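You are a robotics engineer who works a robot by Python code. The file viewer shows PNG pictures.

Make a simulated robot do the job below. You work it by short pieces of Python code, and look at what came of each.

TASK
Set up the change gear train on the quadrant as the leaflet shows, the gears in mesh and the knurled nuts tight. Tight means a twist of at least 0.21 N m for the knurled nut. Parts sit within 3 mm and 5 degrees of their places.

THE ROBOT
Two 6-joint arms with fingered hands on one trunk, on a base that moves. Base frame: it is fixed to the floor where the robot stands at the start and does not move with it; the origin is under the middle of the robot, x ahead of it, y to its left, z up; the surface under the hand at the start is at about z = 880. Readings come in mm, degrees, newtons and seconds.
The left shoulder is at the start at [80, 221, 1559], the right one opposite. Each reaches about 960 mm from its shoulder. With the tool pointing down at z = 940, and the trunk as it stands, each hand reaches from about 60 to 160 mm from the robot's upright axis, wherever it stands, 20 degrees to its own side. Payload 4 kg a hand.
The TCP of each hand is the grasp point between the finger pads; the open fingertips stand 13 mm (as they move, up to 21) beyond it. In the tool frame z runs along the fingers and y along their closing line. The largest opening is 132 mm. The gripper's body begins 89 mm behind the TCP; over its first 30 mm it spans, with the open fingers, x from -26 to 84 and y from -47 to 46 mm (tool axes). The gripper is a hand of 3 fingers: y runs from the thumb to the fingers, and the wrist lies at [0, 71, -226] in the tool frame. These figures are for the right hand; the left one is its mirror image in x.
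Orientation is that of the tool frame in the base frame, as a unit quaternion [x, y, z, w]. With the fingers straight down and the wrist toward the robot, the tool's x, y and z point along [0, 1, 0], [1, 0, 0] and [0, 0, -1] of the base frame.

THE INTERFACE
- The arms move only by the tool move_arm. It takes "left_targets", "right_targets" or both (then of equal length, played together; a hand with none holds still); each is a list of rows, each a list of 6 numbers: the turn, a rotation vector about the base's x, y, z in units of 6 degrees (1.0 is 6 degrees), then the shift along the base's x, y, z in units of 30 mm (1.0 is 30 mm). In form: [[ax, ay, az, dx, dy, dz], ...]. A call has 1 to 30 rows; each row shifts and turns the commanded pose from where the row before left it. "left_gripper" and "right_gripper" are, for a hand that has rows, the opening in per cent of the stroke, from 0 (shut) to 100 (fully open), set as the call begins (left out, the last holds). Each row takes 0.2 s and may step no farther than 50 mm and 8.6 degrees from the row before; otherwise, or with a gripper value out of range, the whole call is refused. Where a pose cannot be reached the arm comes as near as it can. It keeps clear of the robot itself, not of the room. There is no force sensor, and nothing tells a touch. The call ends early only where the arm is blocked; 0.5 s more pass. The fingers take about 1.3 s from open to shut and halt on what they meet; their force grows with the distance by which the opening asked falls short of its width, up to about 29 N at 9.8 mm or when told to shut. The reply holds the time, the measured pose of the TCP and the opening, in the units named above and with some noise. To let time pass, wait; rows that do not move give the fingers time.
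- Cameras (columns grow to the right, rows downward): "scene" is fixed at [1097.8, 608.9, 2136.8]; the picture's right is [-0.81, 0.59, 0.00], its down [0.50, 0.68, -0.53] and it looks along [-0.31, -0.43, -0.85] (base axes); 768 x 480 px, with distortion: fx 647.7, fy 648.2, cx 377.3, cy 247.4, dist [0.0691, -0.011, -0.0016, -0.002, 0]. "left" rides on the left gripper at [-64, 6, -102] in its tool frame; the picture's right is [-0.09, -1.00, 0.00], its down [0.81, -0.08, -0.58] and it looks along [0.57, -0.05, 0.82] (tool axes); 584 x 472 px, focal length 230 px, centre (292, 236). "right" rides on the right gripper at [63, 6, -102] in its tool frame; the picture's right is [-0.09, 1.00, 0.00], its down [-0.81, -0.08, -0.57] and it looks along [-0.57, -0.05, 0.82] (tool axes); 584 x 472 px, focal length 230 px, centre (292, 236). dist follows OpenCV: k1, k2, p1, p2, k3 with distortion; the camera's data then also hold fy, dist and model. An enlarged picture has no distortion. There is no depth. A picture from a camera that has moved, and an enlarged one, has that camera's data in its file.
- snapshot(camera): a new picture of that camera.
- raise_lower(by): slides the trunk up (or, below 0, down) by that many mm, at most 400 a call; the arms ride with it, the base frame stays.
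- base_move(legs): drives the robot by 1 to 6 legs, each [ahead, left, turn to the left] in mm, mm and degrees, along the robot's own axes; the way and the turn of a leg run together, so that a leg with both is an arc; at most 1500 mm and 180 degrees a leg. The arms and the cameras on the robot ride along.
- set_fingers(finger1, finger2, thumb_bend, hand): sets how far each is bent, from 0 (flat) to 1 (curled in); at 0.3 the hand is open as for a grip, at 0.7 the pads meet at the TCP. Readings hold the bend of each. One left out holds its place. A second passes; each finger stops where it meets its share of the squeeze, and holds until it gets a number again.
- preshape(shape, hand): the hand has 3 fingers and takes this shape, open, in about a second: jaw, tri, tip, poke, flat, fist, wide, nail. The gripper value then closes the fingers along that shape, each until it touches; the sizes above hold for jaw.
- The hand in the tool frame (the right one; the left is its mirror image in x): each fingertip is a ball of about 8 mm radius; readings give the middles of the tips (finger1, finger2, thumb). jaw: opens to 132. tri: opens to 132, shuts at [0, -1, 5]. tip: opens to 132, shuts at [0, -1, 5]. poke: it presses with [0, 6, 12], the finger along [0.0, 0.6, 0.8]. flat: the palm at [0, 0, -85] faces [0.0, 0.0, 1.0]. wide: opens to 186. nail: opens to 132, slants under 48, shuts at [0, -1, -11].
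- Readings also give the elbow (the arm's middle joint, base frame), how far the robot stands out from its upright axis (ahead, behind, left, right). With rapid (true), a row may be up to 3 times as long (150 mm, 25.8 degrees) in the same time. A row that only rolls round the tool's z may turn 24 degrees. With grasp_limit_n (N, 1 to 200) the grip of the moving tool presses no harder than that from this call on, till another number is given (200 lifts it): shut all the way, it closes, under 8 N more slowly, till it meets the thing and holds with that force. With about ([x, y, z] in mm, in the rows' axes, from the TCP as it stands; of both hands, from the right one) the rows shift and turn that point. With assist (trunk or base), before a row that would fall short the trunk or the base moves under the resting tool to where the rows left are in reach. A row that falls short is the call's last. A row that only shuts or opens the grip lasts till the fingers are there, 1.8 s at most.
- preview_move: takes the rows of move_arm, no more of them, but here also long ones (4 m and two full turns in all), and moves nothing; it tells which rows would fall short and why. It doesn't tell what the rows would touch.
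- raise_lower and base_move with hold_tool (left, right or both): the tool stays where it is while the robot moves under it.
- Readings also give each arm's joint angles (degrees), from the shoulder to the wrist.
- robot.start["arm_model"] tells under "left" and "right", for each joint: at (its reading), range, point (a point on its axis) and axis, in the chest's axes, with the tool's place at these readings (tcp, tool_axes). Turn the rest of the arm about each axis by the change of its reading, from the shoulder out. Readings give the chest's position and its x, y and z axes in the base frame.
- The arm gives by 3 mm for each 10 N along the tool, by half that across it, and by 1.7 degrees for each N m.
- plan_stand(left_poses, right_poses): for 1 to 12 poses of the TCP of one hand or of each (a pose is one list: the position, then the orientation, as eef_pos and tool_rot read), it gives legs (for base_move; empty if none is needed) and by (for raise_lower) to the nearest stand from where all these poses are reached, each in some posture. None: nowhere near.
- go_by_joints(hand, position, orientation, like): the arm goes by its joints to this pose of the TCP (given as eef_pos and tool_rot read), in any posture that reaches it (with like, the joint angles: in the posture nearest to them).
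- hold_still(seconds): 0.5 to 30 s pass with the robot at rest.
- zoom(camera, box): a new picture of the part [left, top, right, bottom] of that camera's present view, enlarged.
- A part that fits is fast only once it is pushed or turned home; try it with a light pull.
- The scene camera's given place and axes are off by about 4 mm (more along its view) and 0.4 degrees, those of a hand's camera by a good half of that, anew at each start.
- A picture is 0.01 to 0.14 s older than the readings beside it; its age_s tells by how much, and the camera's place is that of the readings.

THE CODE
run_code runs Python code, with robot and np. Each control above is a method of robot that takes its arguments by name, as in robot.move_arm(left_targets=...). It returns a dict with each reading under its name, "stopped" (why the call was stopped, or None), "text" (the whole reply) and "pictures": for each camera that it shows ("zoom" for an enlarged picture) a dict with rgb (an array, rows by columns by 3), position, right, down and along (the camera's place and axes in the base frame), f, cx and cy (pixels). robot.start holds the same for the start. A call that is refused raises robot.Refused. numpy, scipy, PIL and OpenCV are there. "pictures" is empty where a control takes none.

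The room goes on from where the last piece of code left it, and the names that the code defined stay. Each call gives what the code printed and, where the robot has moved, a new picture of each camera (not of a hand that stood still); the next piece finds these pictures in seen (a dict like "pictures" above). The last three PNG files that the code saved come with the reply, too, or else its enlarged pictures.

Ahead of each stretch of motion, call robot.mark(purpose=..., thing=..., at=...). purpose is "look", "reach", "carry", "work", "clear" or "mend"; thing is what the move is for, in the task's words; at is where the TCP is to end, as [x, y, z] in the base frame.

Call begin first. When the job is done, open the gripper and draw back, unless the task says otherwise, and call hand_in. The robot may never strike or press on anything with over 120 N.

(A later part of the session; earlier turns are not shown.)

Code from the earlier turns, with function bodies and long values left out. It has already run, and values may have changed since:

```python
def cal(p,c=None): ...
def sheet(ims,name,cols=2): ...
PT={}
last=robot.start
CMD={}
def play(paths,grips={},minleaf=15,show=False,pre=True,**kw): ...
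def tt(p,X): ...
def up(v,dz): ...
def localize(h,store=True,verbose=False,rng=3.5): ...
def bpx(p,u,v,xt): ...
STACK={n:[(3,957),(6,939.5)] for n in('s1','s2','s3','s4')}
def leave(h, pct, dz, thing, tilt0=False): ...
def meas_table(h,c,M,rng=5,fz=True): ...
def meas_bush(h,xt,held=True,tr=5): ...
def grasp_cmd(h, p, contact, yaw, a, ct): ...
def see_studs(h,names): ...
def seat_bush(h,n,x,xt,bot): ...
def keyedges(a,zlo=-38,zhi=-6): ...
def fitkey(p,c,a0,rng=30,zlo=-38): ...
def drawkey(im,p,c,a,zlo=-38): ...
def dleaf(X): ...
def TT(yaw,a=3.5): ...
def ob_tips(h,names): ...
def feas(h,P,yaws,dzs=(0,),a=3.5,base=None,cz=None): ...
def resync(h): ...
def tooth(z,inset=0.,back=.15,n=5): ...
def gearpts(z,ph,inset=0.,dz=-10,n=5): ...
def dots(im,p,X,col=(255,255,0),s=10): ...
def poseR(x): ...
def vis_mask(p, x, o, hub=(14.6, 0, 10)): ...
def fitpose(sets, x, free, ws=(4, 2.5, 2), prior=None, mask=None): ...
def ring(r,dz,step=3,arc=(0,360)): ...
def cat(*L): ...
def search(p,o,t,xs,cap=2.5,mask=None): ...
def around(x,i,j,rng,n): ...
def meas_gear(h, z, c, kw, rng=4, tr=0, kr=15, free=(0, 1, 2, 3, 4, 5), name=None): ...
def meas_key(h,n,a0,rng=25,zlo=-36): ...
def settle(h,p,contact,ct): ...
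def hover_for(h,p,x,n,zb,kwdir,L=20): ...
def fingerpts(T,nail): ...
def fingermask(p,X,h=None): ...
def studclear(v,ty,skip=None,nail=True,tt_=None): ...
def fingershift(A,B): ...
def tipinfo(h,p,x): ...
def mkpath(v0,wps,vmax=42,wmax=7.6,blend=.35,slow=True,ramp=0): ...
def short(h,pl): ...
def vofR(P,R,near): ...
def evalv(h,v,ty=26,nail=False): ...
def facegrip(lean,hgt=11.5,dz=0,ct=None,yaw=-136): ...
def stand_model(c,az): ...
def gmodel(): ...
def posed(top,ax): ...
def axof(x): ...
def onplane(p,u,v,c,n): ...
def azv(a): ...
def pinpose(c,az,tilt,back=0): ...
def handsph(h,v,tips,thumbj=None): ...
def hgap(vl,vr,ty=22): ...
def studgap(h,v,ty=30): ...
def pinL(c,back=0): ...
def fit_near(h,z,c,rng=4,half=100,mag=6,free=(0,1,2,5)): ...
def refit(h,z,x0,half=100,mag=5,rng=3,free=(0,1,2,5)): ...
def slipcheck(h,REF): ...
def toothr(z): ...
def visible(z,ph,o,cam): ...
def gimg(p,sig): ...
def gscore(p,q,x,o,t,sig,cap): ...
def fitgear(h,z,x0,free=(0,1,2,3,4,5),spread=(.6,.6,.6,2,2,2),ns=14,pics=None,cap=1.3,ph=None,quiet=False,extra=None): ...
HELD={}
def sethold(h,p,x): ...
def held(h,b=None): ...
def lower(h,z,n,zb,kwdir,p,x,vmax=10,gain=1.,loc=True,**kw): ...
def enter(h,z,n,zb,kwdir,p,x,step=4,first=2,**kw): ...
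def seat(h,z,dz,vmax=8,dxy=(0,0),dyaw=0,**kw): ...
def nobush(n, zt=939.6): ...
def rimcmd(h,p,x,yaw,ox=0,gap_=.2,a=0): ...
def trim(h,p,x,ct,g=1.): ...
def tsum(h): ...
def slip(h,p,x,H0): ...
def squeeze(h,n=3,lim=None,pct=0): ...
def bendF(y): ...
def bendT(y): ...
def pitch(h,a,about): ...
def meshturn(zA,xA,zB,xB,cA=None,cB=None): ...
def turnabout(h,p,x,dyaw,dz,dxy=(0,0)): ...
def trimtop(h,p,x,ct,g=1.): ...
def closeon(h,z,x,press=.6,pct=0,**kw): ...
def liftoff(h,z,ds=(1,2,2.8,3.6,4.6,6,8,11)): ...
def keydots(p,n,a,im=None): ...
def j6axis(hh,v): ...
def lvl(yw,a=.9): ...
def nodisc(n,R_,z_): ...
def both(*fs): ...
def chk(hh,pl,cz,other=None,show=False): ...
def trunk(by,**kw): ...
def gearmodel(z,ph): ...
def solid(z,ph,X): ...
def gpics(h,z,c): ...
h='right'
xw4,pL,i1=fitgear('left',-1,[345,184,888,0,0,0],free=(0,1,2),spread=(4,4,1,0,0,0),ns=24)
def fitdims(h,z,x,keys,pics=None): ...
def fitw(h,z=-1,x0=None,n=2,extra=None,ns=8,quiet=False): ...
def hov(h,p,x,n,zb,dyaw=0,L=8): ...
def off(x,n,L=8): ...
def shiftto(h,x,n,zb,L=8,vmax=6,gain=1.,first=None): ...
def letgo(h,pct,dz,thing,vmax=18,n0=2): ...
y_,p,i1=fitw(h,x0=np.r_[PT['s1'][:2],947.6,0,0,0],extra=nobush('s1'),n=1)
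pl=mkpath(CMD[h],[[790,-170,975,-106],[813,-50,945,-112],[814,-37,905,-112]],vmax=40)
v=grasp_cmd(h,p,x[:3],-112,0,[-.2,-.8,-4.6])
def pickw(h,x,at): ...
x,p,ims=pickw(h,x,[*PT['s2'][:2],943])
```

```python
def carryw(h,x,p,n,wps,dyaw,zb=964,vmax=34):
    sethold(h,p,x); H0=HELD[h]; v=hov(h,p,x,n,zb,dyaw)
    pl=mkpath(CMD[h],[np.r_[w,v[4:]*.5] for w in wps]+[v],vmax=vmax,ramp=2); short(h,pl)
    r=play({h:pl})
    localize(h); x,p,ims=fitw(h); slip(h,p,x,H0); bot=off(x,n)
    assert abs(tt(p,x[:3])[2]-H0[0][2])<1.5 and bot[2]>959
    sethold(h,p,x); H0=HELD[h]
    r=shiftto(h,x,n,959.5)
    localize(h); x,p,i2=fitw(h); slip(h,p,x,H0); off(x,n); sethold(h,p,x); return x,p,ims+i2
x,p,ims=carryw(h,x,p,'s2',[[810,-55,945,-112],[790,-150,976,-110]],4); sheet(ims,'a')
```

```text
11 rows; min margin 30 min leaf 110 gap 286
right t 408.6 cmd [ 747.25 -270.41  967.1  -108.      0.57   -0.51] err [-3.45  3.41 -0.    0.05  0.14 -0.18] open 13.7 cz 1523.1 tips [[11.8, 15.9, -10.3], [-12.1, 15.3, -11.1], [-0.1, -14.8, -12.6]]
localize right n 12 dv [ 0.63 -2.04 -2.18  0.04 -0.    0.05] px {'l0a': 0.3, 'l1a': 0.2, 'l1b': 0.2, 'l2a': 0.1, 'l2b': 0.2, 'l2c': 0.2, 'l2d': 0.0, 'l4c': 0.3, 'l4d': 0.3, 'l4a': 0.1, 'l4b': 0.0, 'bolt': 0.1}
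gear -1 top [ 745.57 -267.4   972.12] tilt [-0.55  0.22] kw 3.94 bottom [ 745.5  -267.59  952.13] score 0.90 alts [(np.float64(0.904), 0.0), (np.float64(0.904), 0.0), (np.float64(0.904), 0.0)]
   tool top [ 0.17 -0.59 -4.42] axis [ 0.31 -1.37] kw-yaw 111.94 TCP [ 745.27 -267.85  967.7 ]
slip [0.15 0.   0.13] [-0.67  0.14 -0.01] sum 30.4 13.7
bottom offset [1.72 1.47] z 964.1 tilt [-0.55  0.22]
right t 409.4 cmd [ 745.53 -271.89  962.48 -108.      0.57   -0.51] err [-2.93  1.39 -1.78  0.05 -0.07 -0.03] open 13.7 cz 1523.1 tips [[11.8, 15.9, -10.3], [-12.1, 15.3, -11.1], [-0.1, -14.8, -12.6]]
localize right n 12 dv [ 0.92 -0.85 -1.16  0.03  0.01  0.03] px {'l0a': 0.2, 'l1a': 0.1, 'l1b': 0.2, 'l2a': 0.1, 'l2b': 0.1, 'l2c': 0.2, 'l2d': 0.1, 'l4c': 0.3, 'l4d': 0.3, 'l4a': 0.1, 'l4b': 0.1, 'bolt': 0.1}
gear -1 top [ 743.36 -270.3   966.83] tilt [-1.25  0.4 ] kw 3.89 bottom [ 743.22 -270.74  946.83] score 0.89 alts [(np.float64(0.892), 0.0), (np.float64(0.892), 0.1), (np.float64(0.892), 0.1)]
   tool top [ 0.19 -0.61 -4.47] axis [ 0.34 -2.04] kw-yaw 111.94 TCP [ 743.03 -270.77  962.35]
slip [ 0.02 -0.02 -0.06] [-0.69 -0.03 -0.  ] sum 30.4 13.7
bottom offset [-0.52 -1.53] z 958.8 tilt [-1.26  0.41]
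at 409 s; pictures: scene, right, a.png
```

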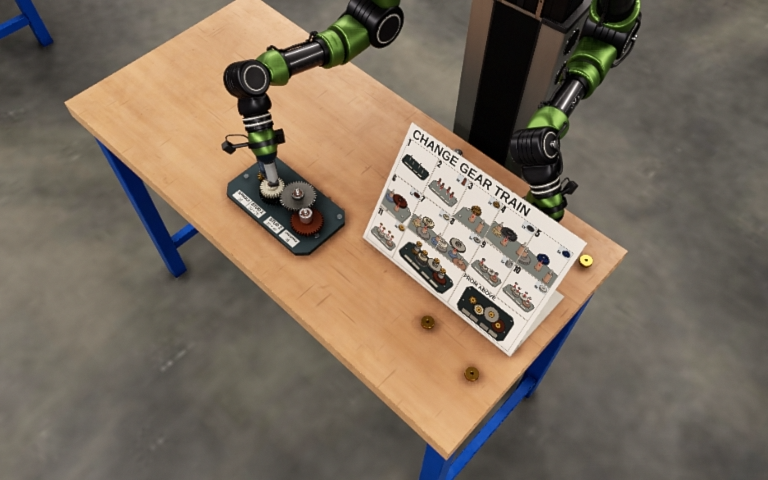

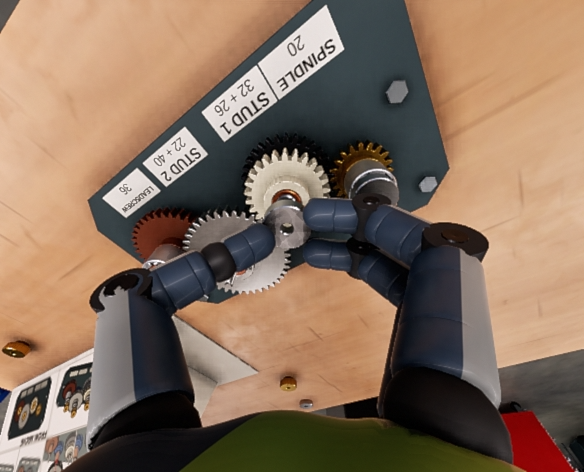

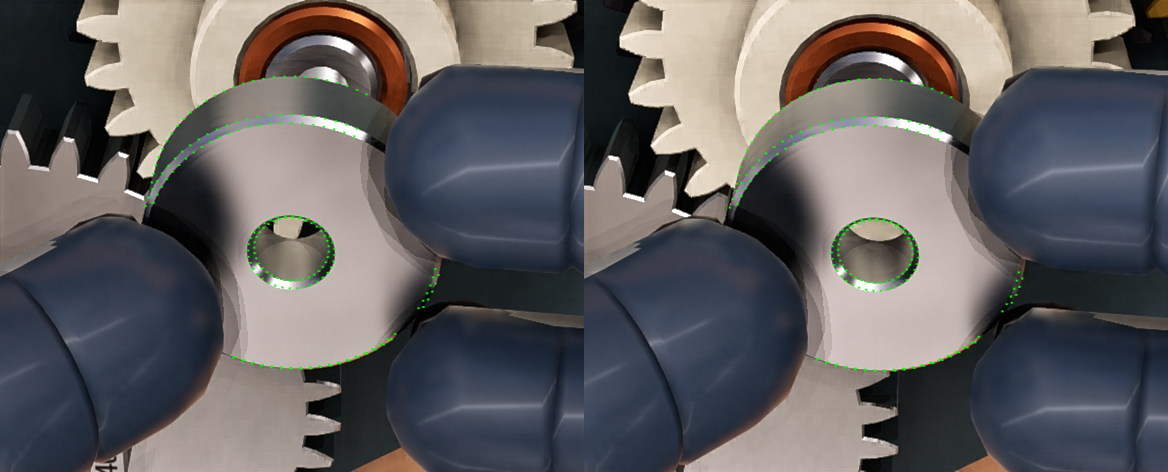

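```python
def threadw(h,x,p,n):
    H0=HELD[h]
    for i in range(3):
        bot=x[:3]+poseR(x)@[0,0,-8]
        if np.linalg.norm(bot[:2]-PT[n][:2])<1.0: break
        r=shiftto(h,x,n,max(958.6,bot[2]-.3),gain=.9); localize(h); x,p,ims=fitw(h); off(x,n); sethold(h,p,x)
    else: raise RuntimeError('not centred')
    r=shiftto(h,x,n,950,vmax=2.5,first=.5,gain=.8)
    localize(h); x,p,ims=fitw(h,extra=nobush(n)); slip(h,p,x,H0); off(x,n); return x,p,ims
x,p,ims=threadw(h,x,p,'s2'); sheet(ims,'a')
```

```text
right t 409.9 cmd [ 746.   -270.51  962.24 -108.      0.57   -0.51] err [-2.1   0.61 -0.44  0.05 -0.07 -0.03] open 13.7 cz 1523.1 tips [[11.8, 15.9, -10.3], [-12.1, 15.3, -11.1], [-0.1, -14.8, -12.6]]
localize right n 11 dv [ 0.08 -1.98 -1.02  0.05  0.02  0.02] px {'l0a': 0.2, 'l1a': 0.1, 'l1b': 0.1, 'l2a': 0.2, 'l2b': 0.2, 'l2c': 0.1, 'l2d': 0.1, 'l4c': 0.3, 'l4d': 0.3, 'l4a': 0.2, 'l4b': 0.1}
gear -1 top [ 743.39 -269.7   967.16] tilt [-0.89  0.31] kw 3.90 bottom [ 743.28 -270.01  947.16] score 0.89 alts [(np.float64(0.891), 0.0), (np.float64(0.891), 0.0), (np.float64(0.891), 0.1)]
   tool top [ 0.16 -0.61 -4.4 ] axis [ 0.33 -1.69] kw-yaw 111.94 TCP [ 743.08 -270.18  962.75]
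bottom offset [-0.49 -0.87] z 959.1 tilt [-0.9   0.34]
right t 410.3 cmd [ 746.44 -269.72  961.94 -108.      0.57   -0.51] err [-3.64  1.22 -0.14  0.05 -0.07 -0.03] open 13.7 cz 1523.1 tips [[11.8, 15.9, -10.3], [-12.1, 15.3, -11.1], [-0.1, -14.8, -12.6]]
localize right n 12 dv [ 0.3  -2.3  -2.42  0.06  0.    0.06] px {'l0a': 0.4, 'l1a': 0.1, 'l1b': 0.2, 'l2a': 0.2, 'l2b': 0.3, 'l2c': 0.2, 'l2d': 0.0, 'l4c': 0.3, 'l4d': 0.4, 'l4a': 0.3, 'l4b': 0.1, 'bolt': 0.2}
gear -1 top [ 744.88 -268.76  967.24] tilt [-1.07  0.35] kw 3.90 bottom [ 744.76 -269.13  947.24] score 0.91 alts [(np.float64(0.91), 0.1), (np.float64(0.91), 0.1), (np.float64(0.91), 0.1)]
   tool top [ 0.19 -0.61 -4.46] axis [ 0.25 -1.85] kw-yaw 111.94 TCP [ 744.55 -269.23  962.77]
bottom offset [1.   0.04] z 959.2 tilt [-1.09  0.38]
right t 411.6 cmd [ 745.64 -269.75  952.71 -108.      0.57   -0.51] err [-3.84  0.95  0.69 -0.06 -0.07 -0.03] open 13.8 cz 1523.1 tips [[11.7, 16.2, -10.9], [-12.1, 14.2, -11.4], [-0.1, -14.8, -12.6]]
localize right n 11 dv [-0.05 -1.48 -0.5   0.03 -0.03  0.02] px {'l0a': 0.1, 'l1a': 0.2, 'l1b': 0.1, 'l2a': 0.1, 'l2b': 0.1, 'l2c': 0.3, 'l2d': 0.1, 'l4c': 0.3, 'l4d': 0.4, 'l4a': 0.2, 'l4b': 0.2}
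gear -1 top [ 743.87 -269.27  958.75] tilt [-1.8   0.04] kw 3.89 bottom [ 743.86 -269.9   938.76] score 0.90 alts [(np.float64(0.9), 0.1), (np.float64(0.9), 0.2), (np.float64(0.9), 0.2)]
   tool top [ 0.3  -0.78 -4.69] axis [-0.26 -2.39] kw-yaw 111.94 TCP [ 743.38 -269.88  954.05]
slip [ 0.1  -0.17 -0.19] [-0.31  0.59 -0.02] sum 30.0 13.8
bottom offset [ 0.03 -0.57] z 950.7 tilt [-1.77  0.04]
at 412 s; pictures: scene, right, a.png
```

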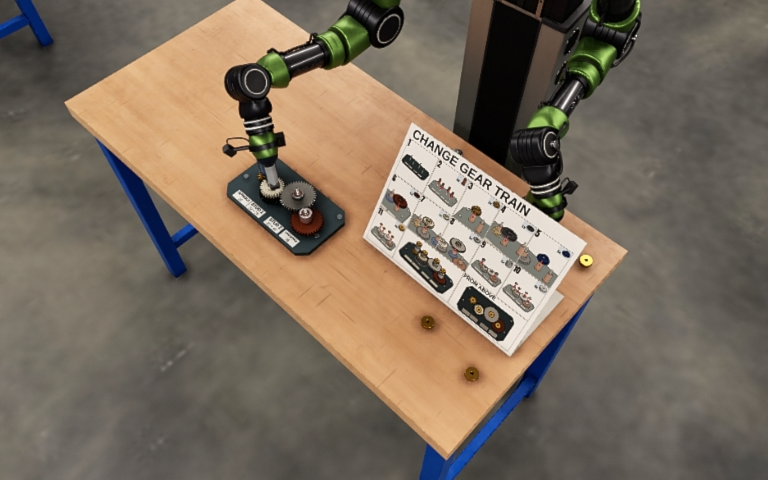

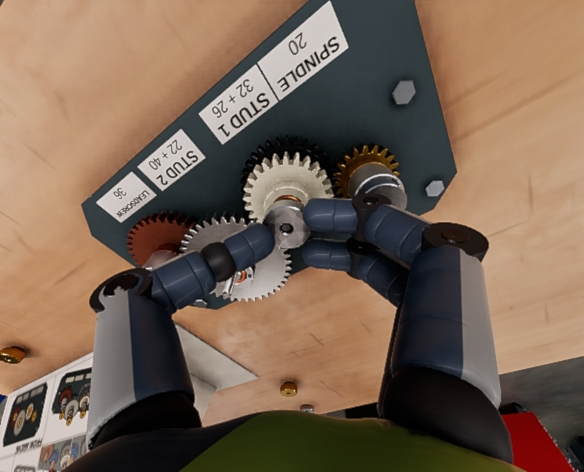

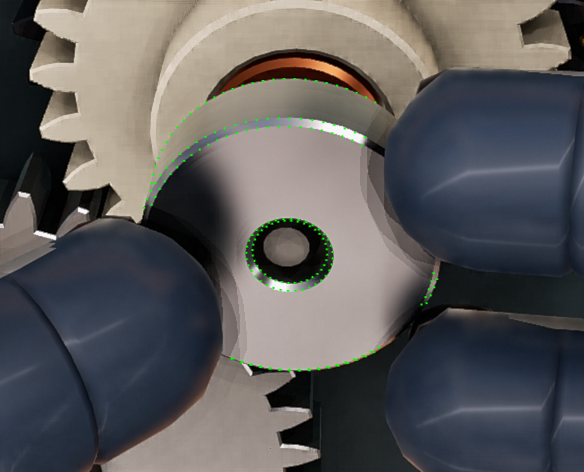

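```python
def seatw(h,x,p,n):
    v=hov(h,p,x,n,939.5); v[:2]=CMD[h][:2]+(v[:2]-CMD[h][:2])*.6; v[4:]=CMD[h][4:]+(v[4:]-CMD[h][4:])*.6
    r=play({h:mkpath(CMD[h],[v],vmax=4,slow=False)},pre=False)
    r=letgo(h,19,28,'washer')
    localize(h); y_,p,i1=fitw(h,x0=np.r_[PT[n][:2],947.6,0,0,0],extra=nobush(n),n=1); off(y_,n); STACK[n]+=[(13,947.6)]; return i1
i1=seatw(h,x,p,'s2')
pl=mkpath(CMD[h],[[640,-255,975,-104],[430,-215,950,-82],[325,-135,925,-55],[309,-116,908,-50]],vmax=42); _=chk(h,pl,1523,CMD['left'],True)
sheet(i1,'a')
```

```text
right t 412.7 cmd [ 745.62 -269.47  941.47 -108.01    1.63   -0.53] err [-2.92  0.67  0.43 -0.05  0.02 -0.07] open 13.8 cz 1523.1 tips [[11.7, 16.2, -10.9], [-12.1, 14.2, -11.4], [-0.1, -14.8, -12.6]]
right t 414.8 cmd [ 745.62 -269.47  969.47 -108.01    0.      0.  ] err [-1.92 -1.03  0.73  0.06 -0.02 -0.11] open 23.9 cz 1523.1 tips [[11.9, 20.7, -10.2], [-12.0, 18.9, -11.3], [-0.4, -20.9, -11.8]]
localize right n 12 dv [ 1.02 -1.4  -1.54  0.02  0.01 -0.01] px {'l0a': 0.0, 'l1a': 0.2, 'l1b': 0.3, 'l2a': 0.1, 'l2b': 0.2, 'l2c': 0.1, 'l2d': 0.1, 'l4c': 0.4, 'l4d': 0.4, 'l4a': 0.2, 'l4b': 0.1, 'bolt': 0.2}
gear -1 top [ 744.15 -268.68  946.97] tilt [ 0.25 -0.37] kw 0.00 bottom [ 744.28 -268.59  926.97] score 0.91 alts [(np.float64(0.909), 0.0), (np.float64(0.908), 0.6), (np.float64(0.907), 0.6)]
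   tool top [-1.41 -1.36 23.94] axis [-0.14  0.38] kw-yaw 108.05 TCP [ 745.02 -270.37  970.92]
bottom offset [0.38 0.31] z 939.0 tilt [ 0.25 -0.37]
[ 723. -266.  971. -107.] (28, 203, 350, [10.0, 5.0, 99.0, 37.0, -87.0, 116.0])
[ 682. -261.  973. -106.] (27, 173, 341, [9.0, -1.0, 106.0, 37.0, -88.0, 117.0])
[ 641. -255.  973. -103.] (27, 145, 329, [7.0, -6.0, 112.0, 37.0, -88.0, 116.0])
[ 600. -247.  970. -100.] (27, 119, 320, [5.0, -12.0, 116.0, 37.0, -88.0, 115.0])
[ 559. -240.  965.  -96.] (27, 101, 307, [2.0, -17.0, 120.0, 38.0, -88.0, 113.0])
[ 519. -232.  961.  -91.] (24, 85, 281, [-2.0, -22.0, 123.0, 38.0, -87.0, 111.0])
[ 478. -224.  956.  -87.] (21, 70, 258, [-7.0, -27.0, 126.0, 38.0, -84.0, 110.0])
[ 439. -213.  950.  -82.] (20, 67, 235, [-14.0, -32.0, 127.0, 37.0, -80.0, 110.0])
[ 403. -194.  943.  -75.] (20, 70, 210, [-25.0, -33.0, 127.0, 37.0, -77.0, 112.0])
[ 373. -172.  936.  -67.] (22, 48, 186, [-36.0, -33.0, 125.0, 36.0, -74.0, 114.0])
[ 344. -149.  929.  -60.] (24, 50, 165, [-46.0, -31.0, 123.0, 35.0, -72.0, 116.0])
[ 317. -125.  916.  -52.] (28, 70, 143, [-55.0, -28.0, 119.0, 35.0, -71.0, 117.0])
[ 309. -116.  908.  -50.] (30, 76, 138, [-57.0, -26.0, 117.0, 35.0, -70.0, 116.0])
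at 415 s; pictures: scene, right, a.png
```

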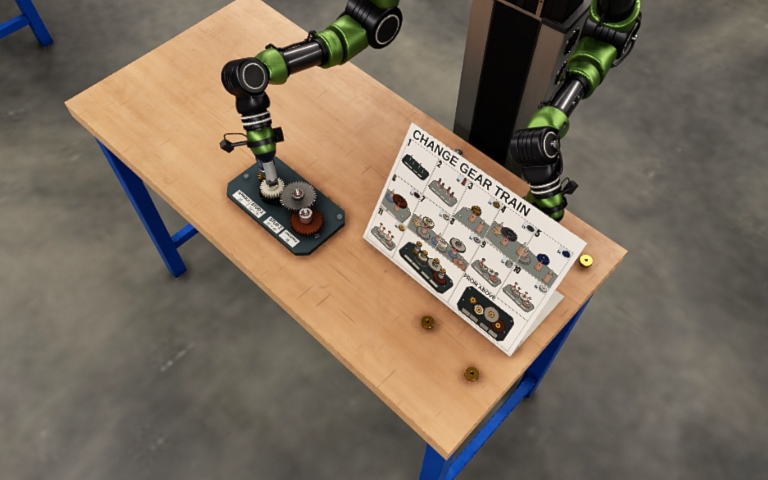

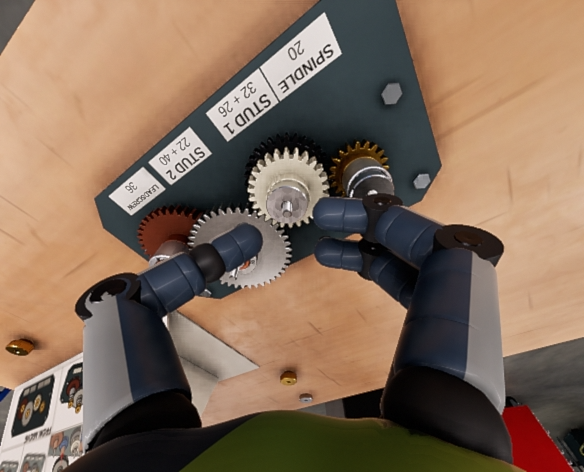

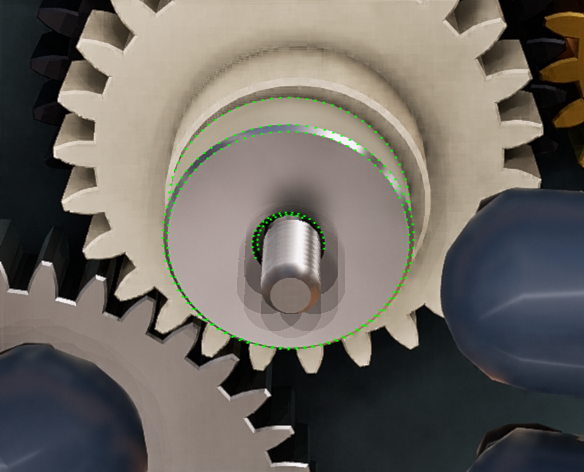

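```python
xw4,pL,i1=fitgear('left',-1,np.r_[xw4[:2],888,0,0,0],free=(0,1,2),spread=(1,1,1,0,0,0),ns=10)
vL=grasp_cmd('left',pL,xw4[:3],-95,0,[0,-.8,5.])
robot.mark(purpose='reach',thing='washer',at=[307.,-116.,883.])
plL=np.r_[[CMD['left']]*8,mkpath(CMD['left'],[vL],vmax=8)]
r=play({h:pl,'left':plL},{'left':19})
x,p,ims=fitgear(h,-1,[307,-116,888,0,0,0],free=(0,1,2),spread=(3,3,1,0,0,0),ns=20)
xw4,pL,i1=fitgear('left',-1,xw4,free=(0,1,2),spread=(1.5,1.5,1,0,0,0),ns=10)
sheet(ims+i1,'a')
```

```text
gear -1 top [346.98 184.5  887.61] tilt [0. 0.] kw 0.00 bottom [346.98 184.5  867.61] score 0.88 alts [(np.float64(0.884), 0.0), (np.float64(0.884), 0.0), (np.float64(0.884), 0.0)]
   tool top [ 0.7   0.49 31.85] axis [-0.06 -0.27] kw-yaw 95.28 TCP [346.35 184.9  919.46]
right t 418.5 cmd [ 309. -116.  908.  -50.    0.    0.] err [-6.2   1.7  -0.8  -0.01  0.15 -0.07] open 23.9 cz 1522.8 tips [[11.9, 20.7, -10.2], [-12.0, 18.9, -11.3], [-0.4, -20.9, -11.8]]
left t 418.5 cmd [343.56 182.8  894.15 -95.     0.    -0.  ] err [ 3.04  2.1  -2.35 -0.27  0.35  0.21] open 25.2 cz 1522.8 tips [[-11.7, 20.4, -11.4], [11.9, 21.5, -10.2], [0.1, -21.3, -12.5]]
gear -1 top [ 308.74 -115.53  886.27] tilt [0. 0.] kw 0.00 bottom [ 308.74 -115.53  866.27] score 0.85 alts [(np.float64(0.854), 0.0), (np.float64(0.854), 0.0), (np.float64(0.853), 0.0)]
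   tool top [ 2.65  5.   22.13] axis [-0.   -0.05] kw-yaw 50.10 TCP [ 303.51 -113.4   908.41]
gear -1 top [346.14 185.41 888.52] tilt [0. 0.] kw 0.00 bottom [346.14 185.41 868.52] score 0.89 alts [(np.float64(0.887), 0.0), (np.float64(0.887), 0.0), (np.float64(0.887), 0.0)]
   tool top [ 0.12 -0.91  4.02] axis [ 0.08 -0.37] kw-yaw 95.26 TCP [345.93 184.49 892.53]
at 418 s; pictures: scene, right, left, a.png
```

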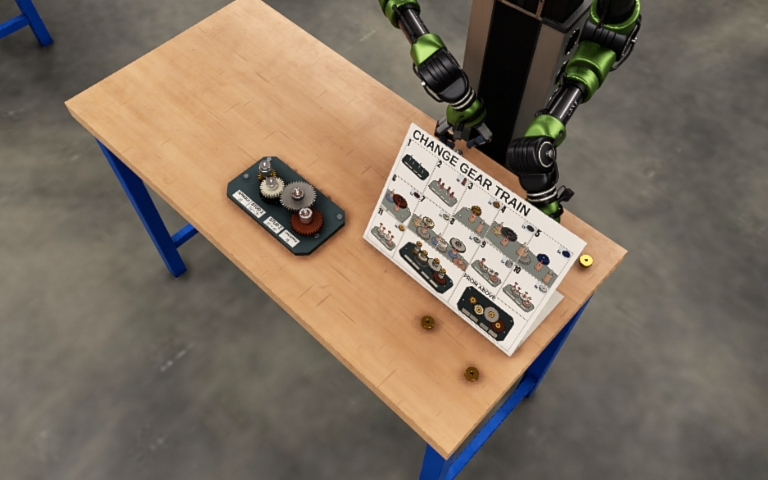

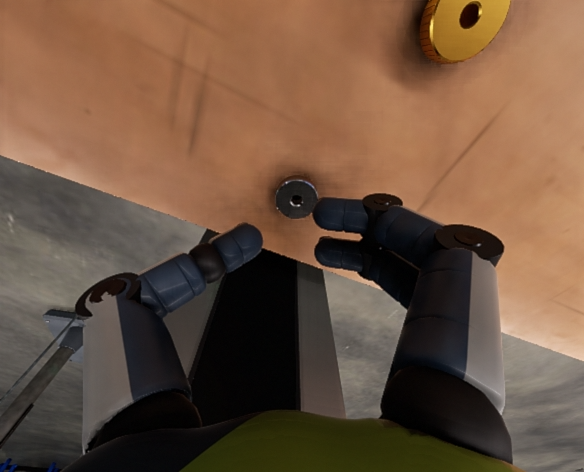

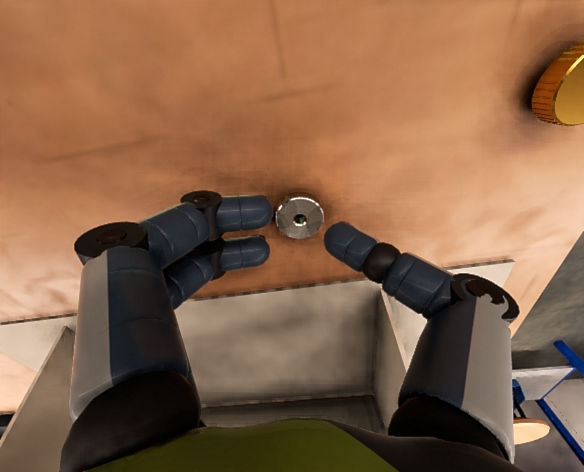

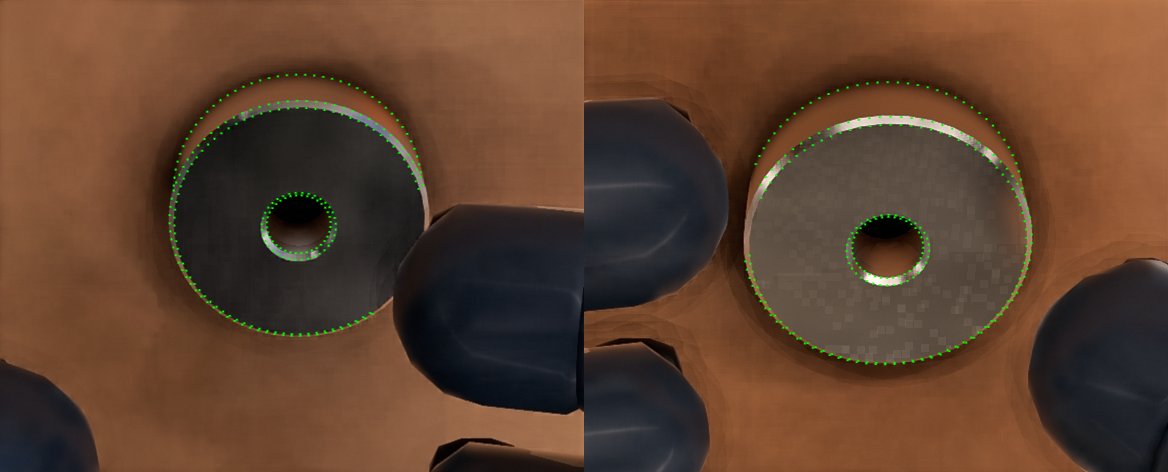

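```python
def onz(p,X,z_):
    o=cal(p)['position']; return o+(X-o)*(z_-o[2])/(X[2]-o[2])
c=onz(p,x[:3],887.6)
v=grasp_cmd(h,p,c,-50,0,[-.2,-.8,3.]); v[0]-=1.
r=play({h:mkpath(CMD[h],[v],vmax=9,slow=False)},pre=False)
x,p,ims=fitgear(h,-1,np.r_[c,0,0,0],ns=16,free=(0,1,2),spread=(1.5,1.5,1,0,0,0)); tipinfo(h,p,x); sheet(ims,'a')
```

```text
right t 419.5 cmd [ 314.42 -118.21  890.19  -50.      0.      0.  ] err [-3.52  2.01  1.41 -0.01  0.15 -0.07] open 23.9 cz 1522.8 tips [[11.9, 20.7, -10.2], [-12.0, 18.9, -11.3], [-0.4, -20.9, -11.8]]
gear -1 top [ 307.95 -115.57  887.57] tilt [0. 0.] kw 0.00 bottom [ 307.95 -115.57  867.57] score 0.91 alts [(np.float64(0.907), 0.0), (np.float64(0.907), 0.0), (np.float64(0.907), 0.0)]
   tool top [-2.79 -1.8   4.23] axis [-0.   -0.02] kw-yaw 50.09 TCP [ 311.25 -115.16  891.8 ]
tips below top [-14.4 -15.5 -16. ] radius [26.9 22.7 19.2]
at 419 s; pictures: scene, right, a.png
```

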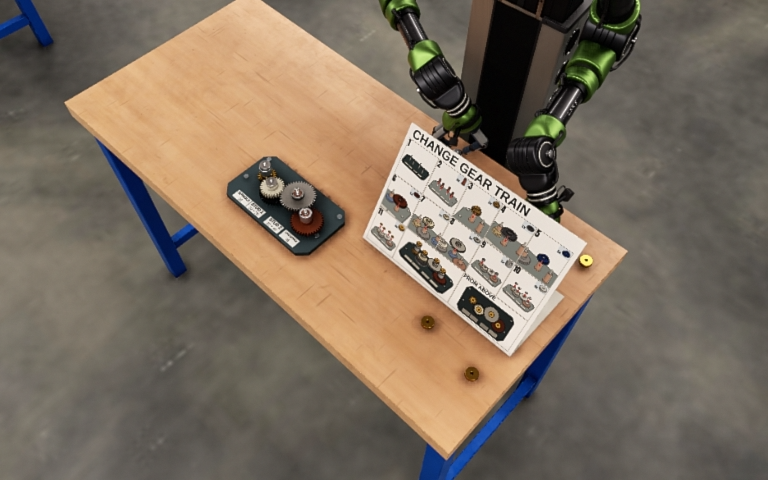

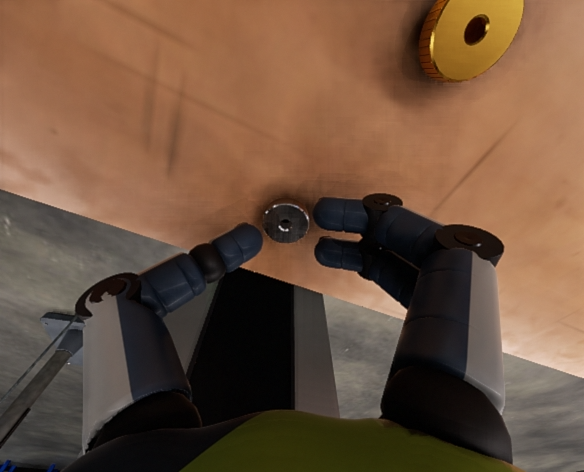

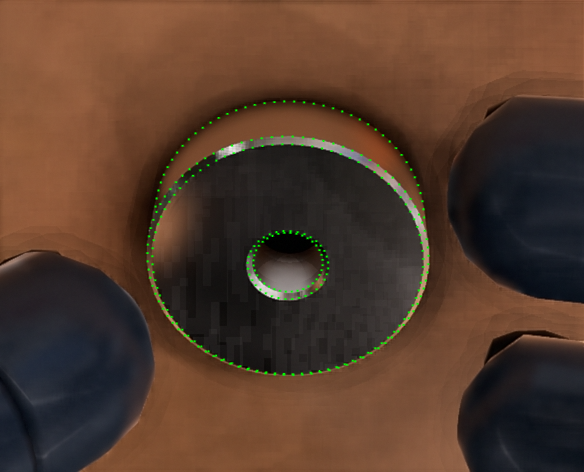

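```python
v=grasp_cmd(h,p,x[:3],-50,0,[-.2,-.8,-4.7]); w=v.copy(); w[2]=CMD[h][2]-2
vL=grasp_cmd('left',pL,xw4[:3],-95,0,[0.1,-.8,-4.9])
r=play({h:np.r_[[w],mkpath(w,[v],vmax=4,slow=False)],'left':mkpath(CMD['left'],[vL],vmax=4,slow=False)},pre=False)
x,p,ims=fitgear(h,-1,x,ns=16,free=(0,1,2),spread=(1.5,1.5,1,0,0,0)); tipinfo(h,p,x)
xw4,pL,i1=fitgear('left',-1,xw4,free=(0,1,2),spread=(1.5,1.5,1,0,0,0),ns=12); tipinfo('left',pL,xw4)
sheet(ims+i1,'a')
```

```text
right t 420.6 cmd [ 311.79 -119.1   881.26  -50.      0.      0.  ] err [-4.19  2.6   1.24 -0.01  0.15 -0.07] open 23.9 cz 1522.8 tips [[11.9, 20.7, -10.2], [-12.0, 18.9, -11.3], [-0.4, -20.9, -11.8]]
left t 420.6 cmd [343.6  182.94 885.23 -95.     0.    -0.  ] err [ 2.1  -0.14 -2.03 -0.39  0.47  0.21] open 25.2 cz 1522.8 tips [[-11.7, 20.4, -11.4], [11.9, 21.5, -10.2], [0.1, -21.3, -12.5]]
gear -1 top [ 309.18 -116.72  887.89] tilt [0. 0.] kw 0.00 bottom [ 309.18 -116.72  867.89] score 0.90 alts [(np.float64(0.903), 0.0), (np.float64(0.903), 0.0), (np.float64(0.903), 0.0)]
   tool top [ 0.36 -0.83 -5.24] axis [ 0.05 -0.07] kw-yaw 50.14 TCP [ 309.43 -117.58  882.65]
tips below top [-4.9 -6.  -6.6] radius [24.4 23.3 20.1]
gear -1 top [345.86 185.01 888.63] tilt [0. 0.] kw 0.00 bottom [345.86 185.01 868.63] score 0.88 alts [(np.float64(0.881), 0.0), (np.float64(0.881), 0.0), (np.float64(0.881), 0.0)]
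   tool top [-0.14 -1.14 -5.04] axis [-0.04 -0.33] kw-yaw 95.21 TCP [345.9  183.9  883.59]
tips below top [-6.2 -5.  -7.6] radius [24.5 25.7 20.1]
at 421 s; pictures: scene, right, left, a.png
```

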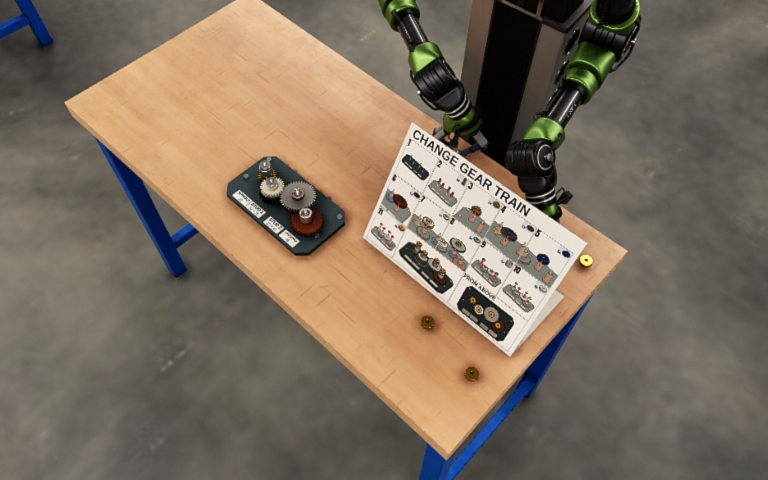

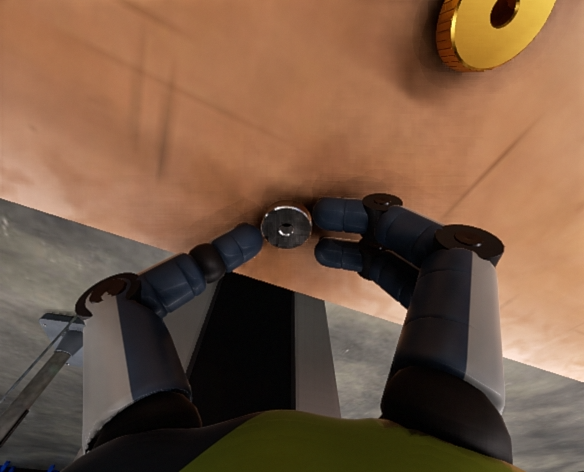

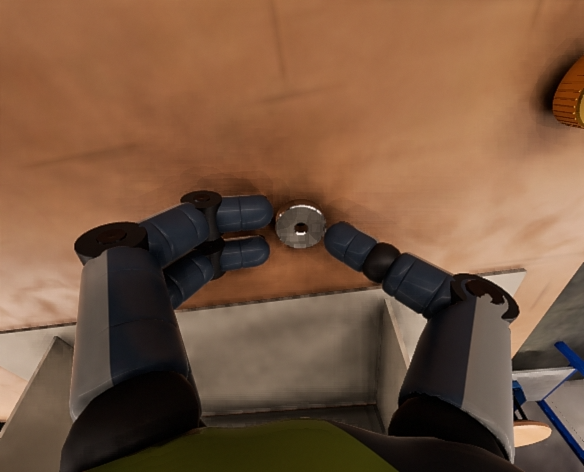

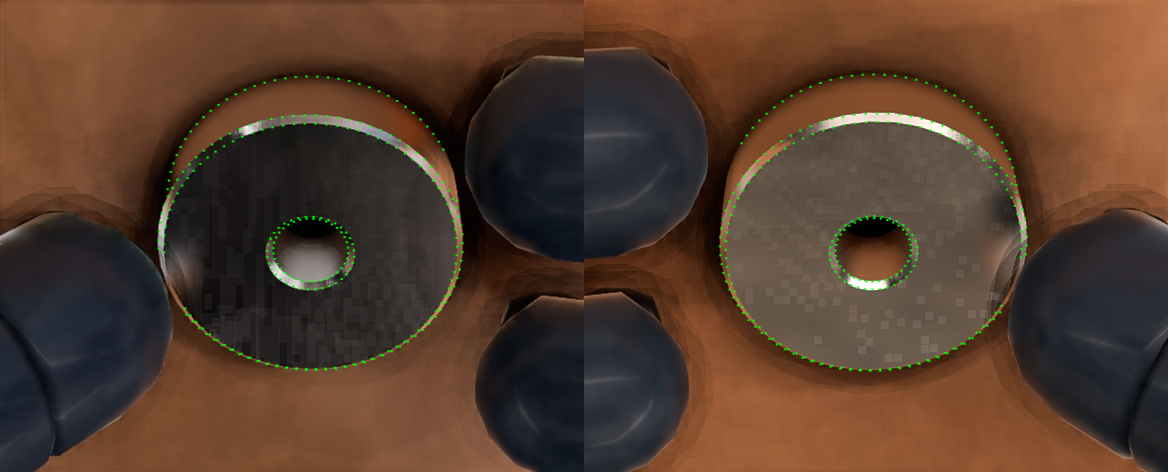

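```python
r=play({hh:np.array([CMD[hh]]*3) for hh in CMD},{'left':0,'right':0},pre=False,grasp_limit_n=200)
X={'right':x,'left':xw4}; HH={}; ims=[]
for hh in ('right','left'):
    X[hh],p_,i_=fitgear(hh,-1,X[hh],ns=12,free=(0,1,2,3,4),spread=(1.5,1.5,1,3,3,0)); tipinfo(hh,p_,X[hh]); sethold(hh,p_,X[hh]); HH[hh]=HELD[hh]; ims+=i_
if all(11<last[hh+'_opening']<17.5 for hh in CMD):
    robot.mark(purpose='carry',thing='washer',at=[float(PT['s3'][0]),float(PT['s3'][1]),943.])
    r=play({hh:np.array([up(CMD[hh],d) for d in (1.5,3.5,7,12)]) for hh in CMD},pre=False)
    for hh in ('right','left'):
        X[hh],p_,i_=fitgear(hh,-1,held(hh),ns=16,free=(0,1,2,3,4),spread=(1,1,3,4,4,0)); tipinfo(hh,p_,X[hh]); slip(hh,p_,X[hh],HH[hh]); sethold(hh,p_,X[hh]); ims+=i_
sheet(ims,'a')
```

```text
left t 422.5 cmd [343.6  182.94 885.23 -95.     0.    -0.  ] err [ 2.1  -0.24 -1.73 -0.39  0.34 -0.02] open 13.7 cz 1522.8 tips [[-11.8, 15.6, -11.4], [12.1, 15.3, -9.6], [0.5, -14.4, -11.9]]
right t 422.5 cmd [ 311.79 -119.1   881.26  -50.      0.      0.  ] err [-4.29  2.4   1.64 -0.01  0.15 -0.07] open 14.8 cz 1522.8 tips [[11.3, 17.2, -9.9], [-12.0, 15.0, -11.0], [-0.2, -15.2, -12.6]]
gear -1 top [ 309.93 -117.22  888.27] tilt [-0.67 -1.12] kw 0.00 bottom [ 310.33 -117.45  868.27] score 0.89 alts [(np.float64(0.887), 0.0), (np.float64(0.887), 0.0), (np.float64(0.886), 0.1)]
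   tool top [ 0.86 -0.09 -5.24] axis [-0.36 -1.34] kw-yaw 50.11 TCP [ 309.34 -117.82  883.03]
tips below top [-4.2 -5.5 -7.7] radius [20.3 19.9 15. ]
gear -1 top [345.69 183.79 888.49] tilt [-0.94 -0.08] kw 0.00 bottom [345.72 183.47 868.49] score 0.88 alts [(np.float64(0.884), 0.0), (np.float64(0.883), 0.2), (np.float64(0.883), 0.2)]
   tool top [-0.21 -0.05 -4.6 ] axis [-0.22 -1.3 ] kw-yaw 95.22 TCP [345.89 183.75 883.89]
tips below top [-6.5 -4.6 -7.6] radius [19.6 19.8 14.2]
left t 424.1 cmd [343.6  182.94 897.23 -95.     0.    -0.  ] err [ 2.8   0.06 -1.03 -0.16  0.23 -0.01] open 13.7 cz 1522.8 tips [[-11.8, 15.6, -11.4], [12.1, 15.3, -9.6], [0.1, -16.4, -12.9]]
right t 424.1 cmd [ 311.79 -119.1   893.26  -50.      0.      0.  ] err [-3.59  1.5   1.34 -0.01  0.15 -0.07] open 14.8 cz 1522.8 tips [[11.3, 17.2, -9.9], [-12.0, 15.0, -11.0], [-0.2, -15.2, -12.6]]
gear -1 top [ 308.55 -116.15  898.93] tilt [-0.06 -0.46] kw -0.03 bottom [ 308.71 -116.18  878.93] score 0.91 alts [(np.float64(0.914), 0.0), (np.float64(0.914), 0.1), (np.float64(0.913), 0.1)]
   tool top [ 0.8  -0.08 -5.05] axis [-0.39 -0.4 ] kw-yaw 50.12 TCP [ 307.98 -116.73  893.88]
tips below top [-4.7 -5.9 -7.7] radius [20.3 19.8 15.1]
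slip [-0.06  0.01  0.19] [ 0.95  0.03 -0.  ] sum 31.3 14.8
gear -1 top [345.19 184.15 901.16] tilt [-0.8  -0.11] kw -0.07 bottom [345.22 183.87 881.16] score 0.88 alts [(np.float64(0.883), 0.1), (np.float64(0.883), 0.1), (np.float64(0.883), 0.1)]
   tool top [-0.58  0.03 -5.06] axis [-0.11 -1.04] kw-yaw 95.22 TCP [345.78 184.15 896.1 ]
tips below top [-6.1 -4.2 -8.1] radius [19.3 19.9 16.3]
slip [-0.37  0.09 -0.46] [ 0.26 -0.1   0.  ] sum 31.8 13.7
at 424 s; pictures: scene, right, left, a.png
```

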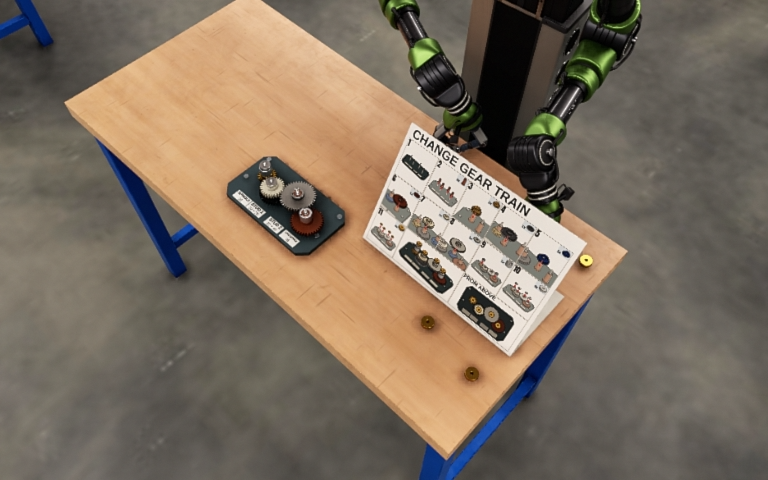

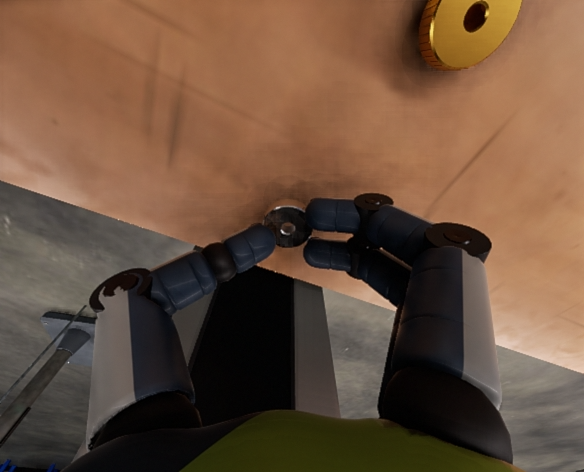

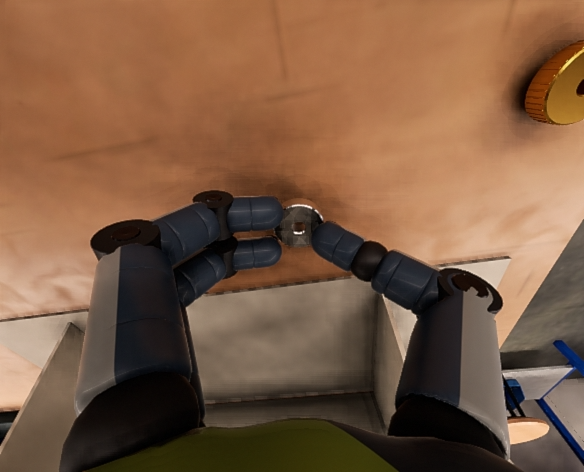

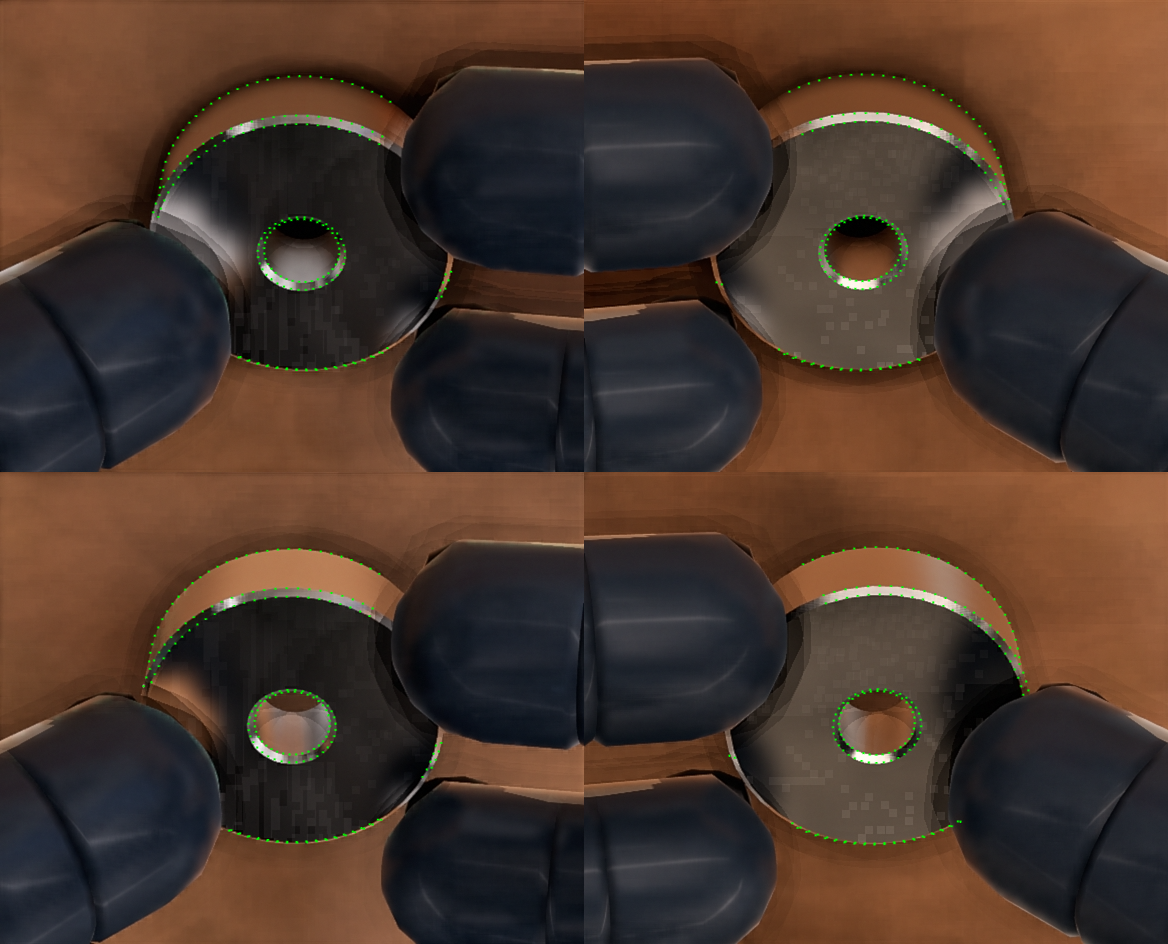

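```python
r=trunk(63)
x,p,ims=fitw(h,n=1); slip(h,p,x,HELD[h])
x,p,ims=carryw(h,x,p,'s3',[[400,-200,965,-72],[580,-225,975,-95]],-58,vmax=36); sheet(ims,'a')
```

```text
trunk 63.100000000000136 [155.6, -181.8, 1585.9] None {'left': array([ 1.3,  1. , -1.5, -0.2,  0.2, -0. ]), 'right': array([-3.2,  0.5,  0.4, -0. ,  0. , -0.1])}
gear -1 top [ 308.87 -115.9   962.67] tilt [-0.89 -0.82] kw -0.03 bottom [ 309.16 -116.21  942.67] score 0.78 alts [(np.float64(0.779), 0.1), (np.float64(0.778), 0.1), (np.float64(0.778), 0.1)]
   tool top [ 0.91 -0.05 -5.25] axis [-0.07 -1.23] kw-yaw 50.12 TCP [ 308.2  -116.52  957.41]
slip [ 0.11  0.03 -0.21] [-0.83 -0.32  0.  ] sum 31.3 14.8
15 rows; min margin 28 min leaf 51 gap 145
right t 429.7 cmd [ 713.62 -213.8   965.6  -108.      1.16   -0.32] err [-2.12  2.1   0.3   0.05  0.19  0.11] open 14.3 cz 1586.1 tips [[11.3, 17.2, -9.9], [-11.8, 14.0, -11.4], [-0.2, -15.2, -12.6]]
localize right n 9 dv [ 0.12 -0.76 -0.5   0.04 -0.03  0.04] px {'l1a': 0.2, 'l2a': 0.1, 'l2b': 0.1, 'l2c': 0.3, 'l2d': 0.1, 'l4c': 0.1, 'l4d': 0.7, 'l4a': 0.2, 'l4b': 0.3}
gear -1 top [ 713.67 -212.71  971.07] tilt [0.16 0.28] kw -57.90 bottom [ 713.57 -212.66  951.07] score 0.90 alts [(np.float64(0.901), 0.0), (np.float64(0.901), 0.0), (np.float64(0.901), 0.0)]
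   tool top [ 0.98 -0.34 -5.08] axis [ 0.16 -1.18] kw-yaw 50.12 TCP [ 712.64 -212.63  965.98]
slip [ 0.06 -0.3   0.19] [ 0.03 -0.24  0.01] sum 30.8 14.3
bottom offset [ 2.72 -1.13] z 963.0 tilt [0.15 0.31]
right t 430.4 cmd [ 710.9  -212.68  962.05 -108.      1.16   -0.32] err [-3.1   0.58  0.15  0.05  0.18 -0.  ] open 14.3 cz 1586.1 tips [[11.3, 17.2, -9.9], [-11.8, 14.0, -11.4], [-0.2, -15.2, -12.6]]
localize right n 8 dv [ 0.78 -0.97 -1.4   0.04  0.02  0.01] px {'l1a': 0.1, 'l2a': 0.1, 'l2c': 0.1, 'l2d': 0.1, 'l4c': 0.2, 'l4d': 0.7, 'l4a': 0.4, 'l4b': 0.1}
gear -1 top [ 709.61 -212.69  967.68] tilt [0.18 0.19] kw -57.94 bottom [ 709.55 -212.63  947.68] score 0.88 alts [(np.float64(0.884), 0.2), (np.float64(0.884), 0.2), (np.float64(0.884), 0.2)]
   tool top [ 0.92 -0.37 -4.97] axis [ 0.25 -1.21] kw-yaw 50.11 TCP [ 708.66 -212.65  962.71]
slip [-0.02 -0.02  0.05] [ 0.07  0.02 -0.  ] sum 30.8 14.3
bottom offset [-1.26 -1.11] z 959.7 tilt [0.23 0.08]
at 430 s; pictures: scene, right, left, a.png
```

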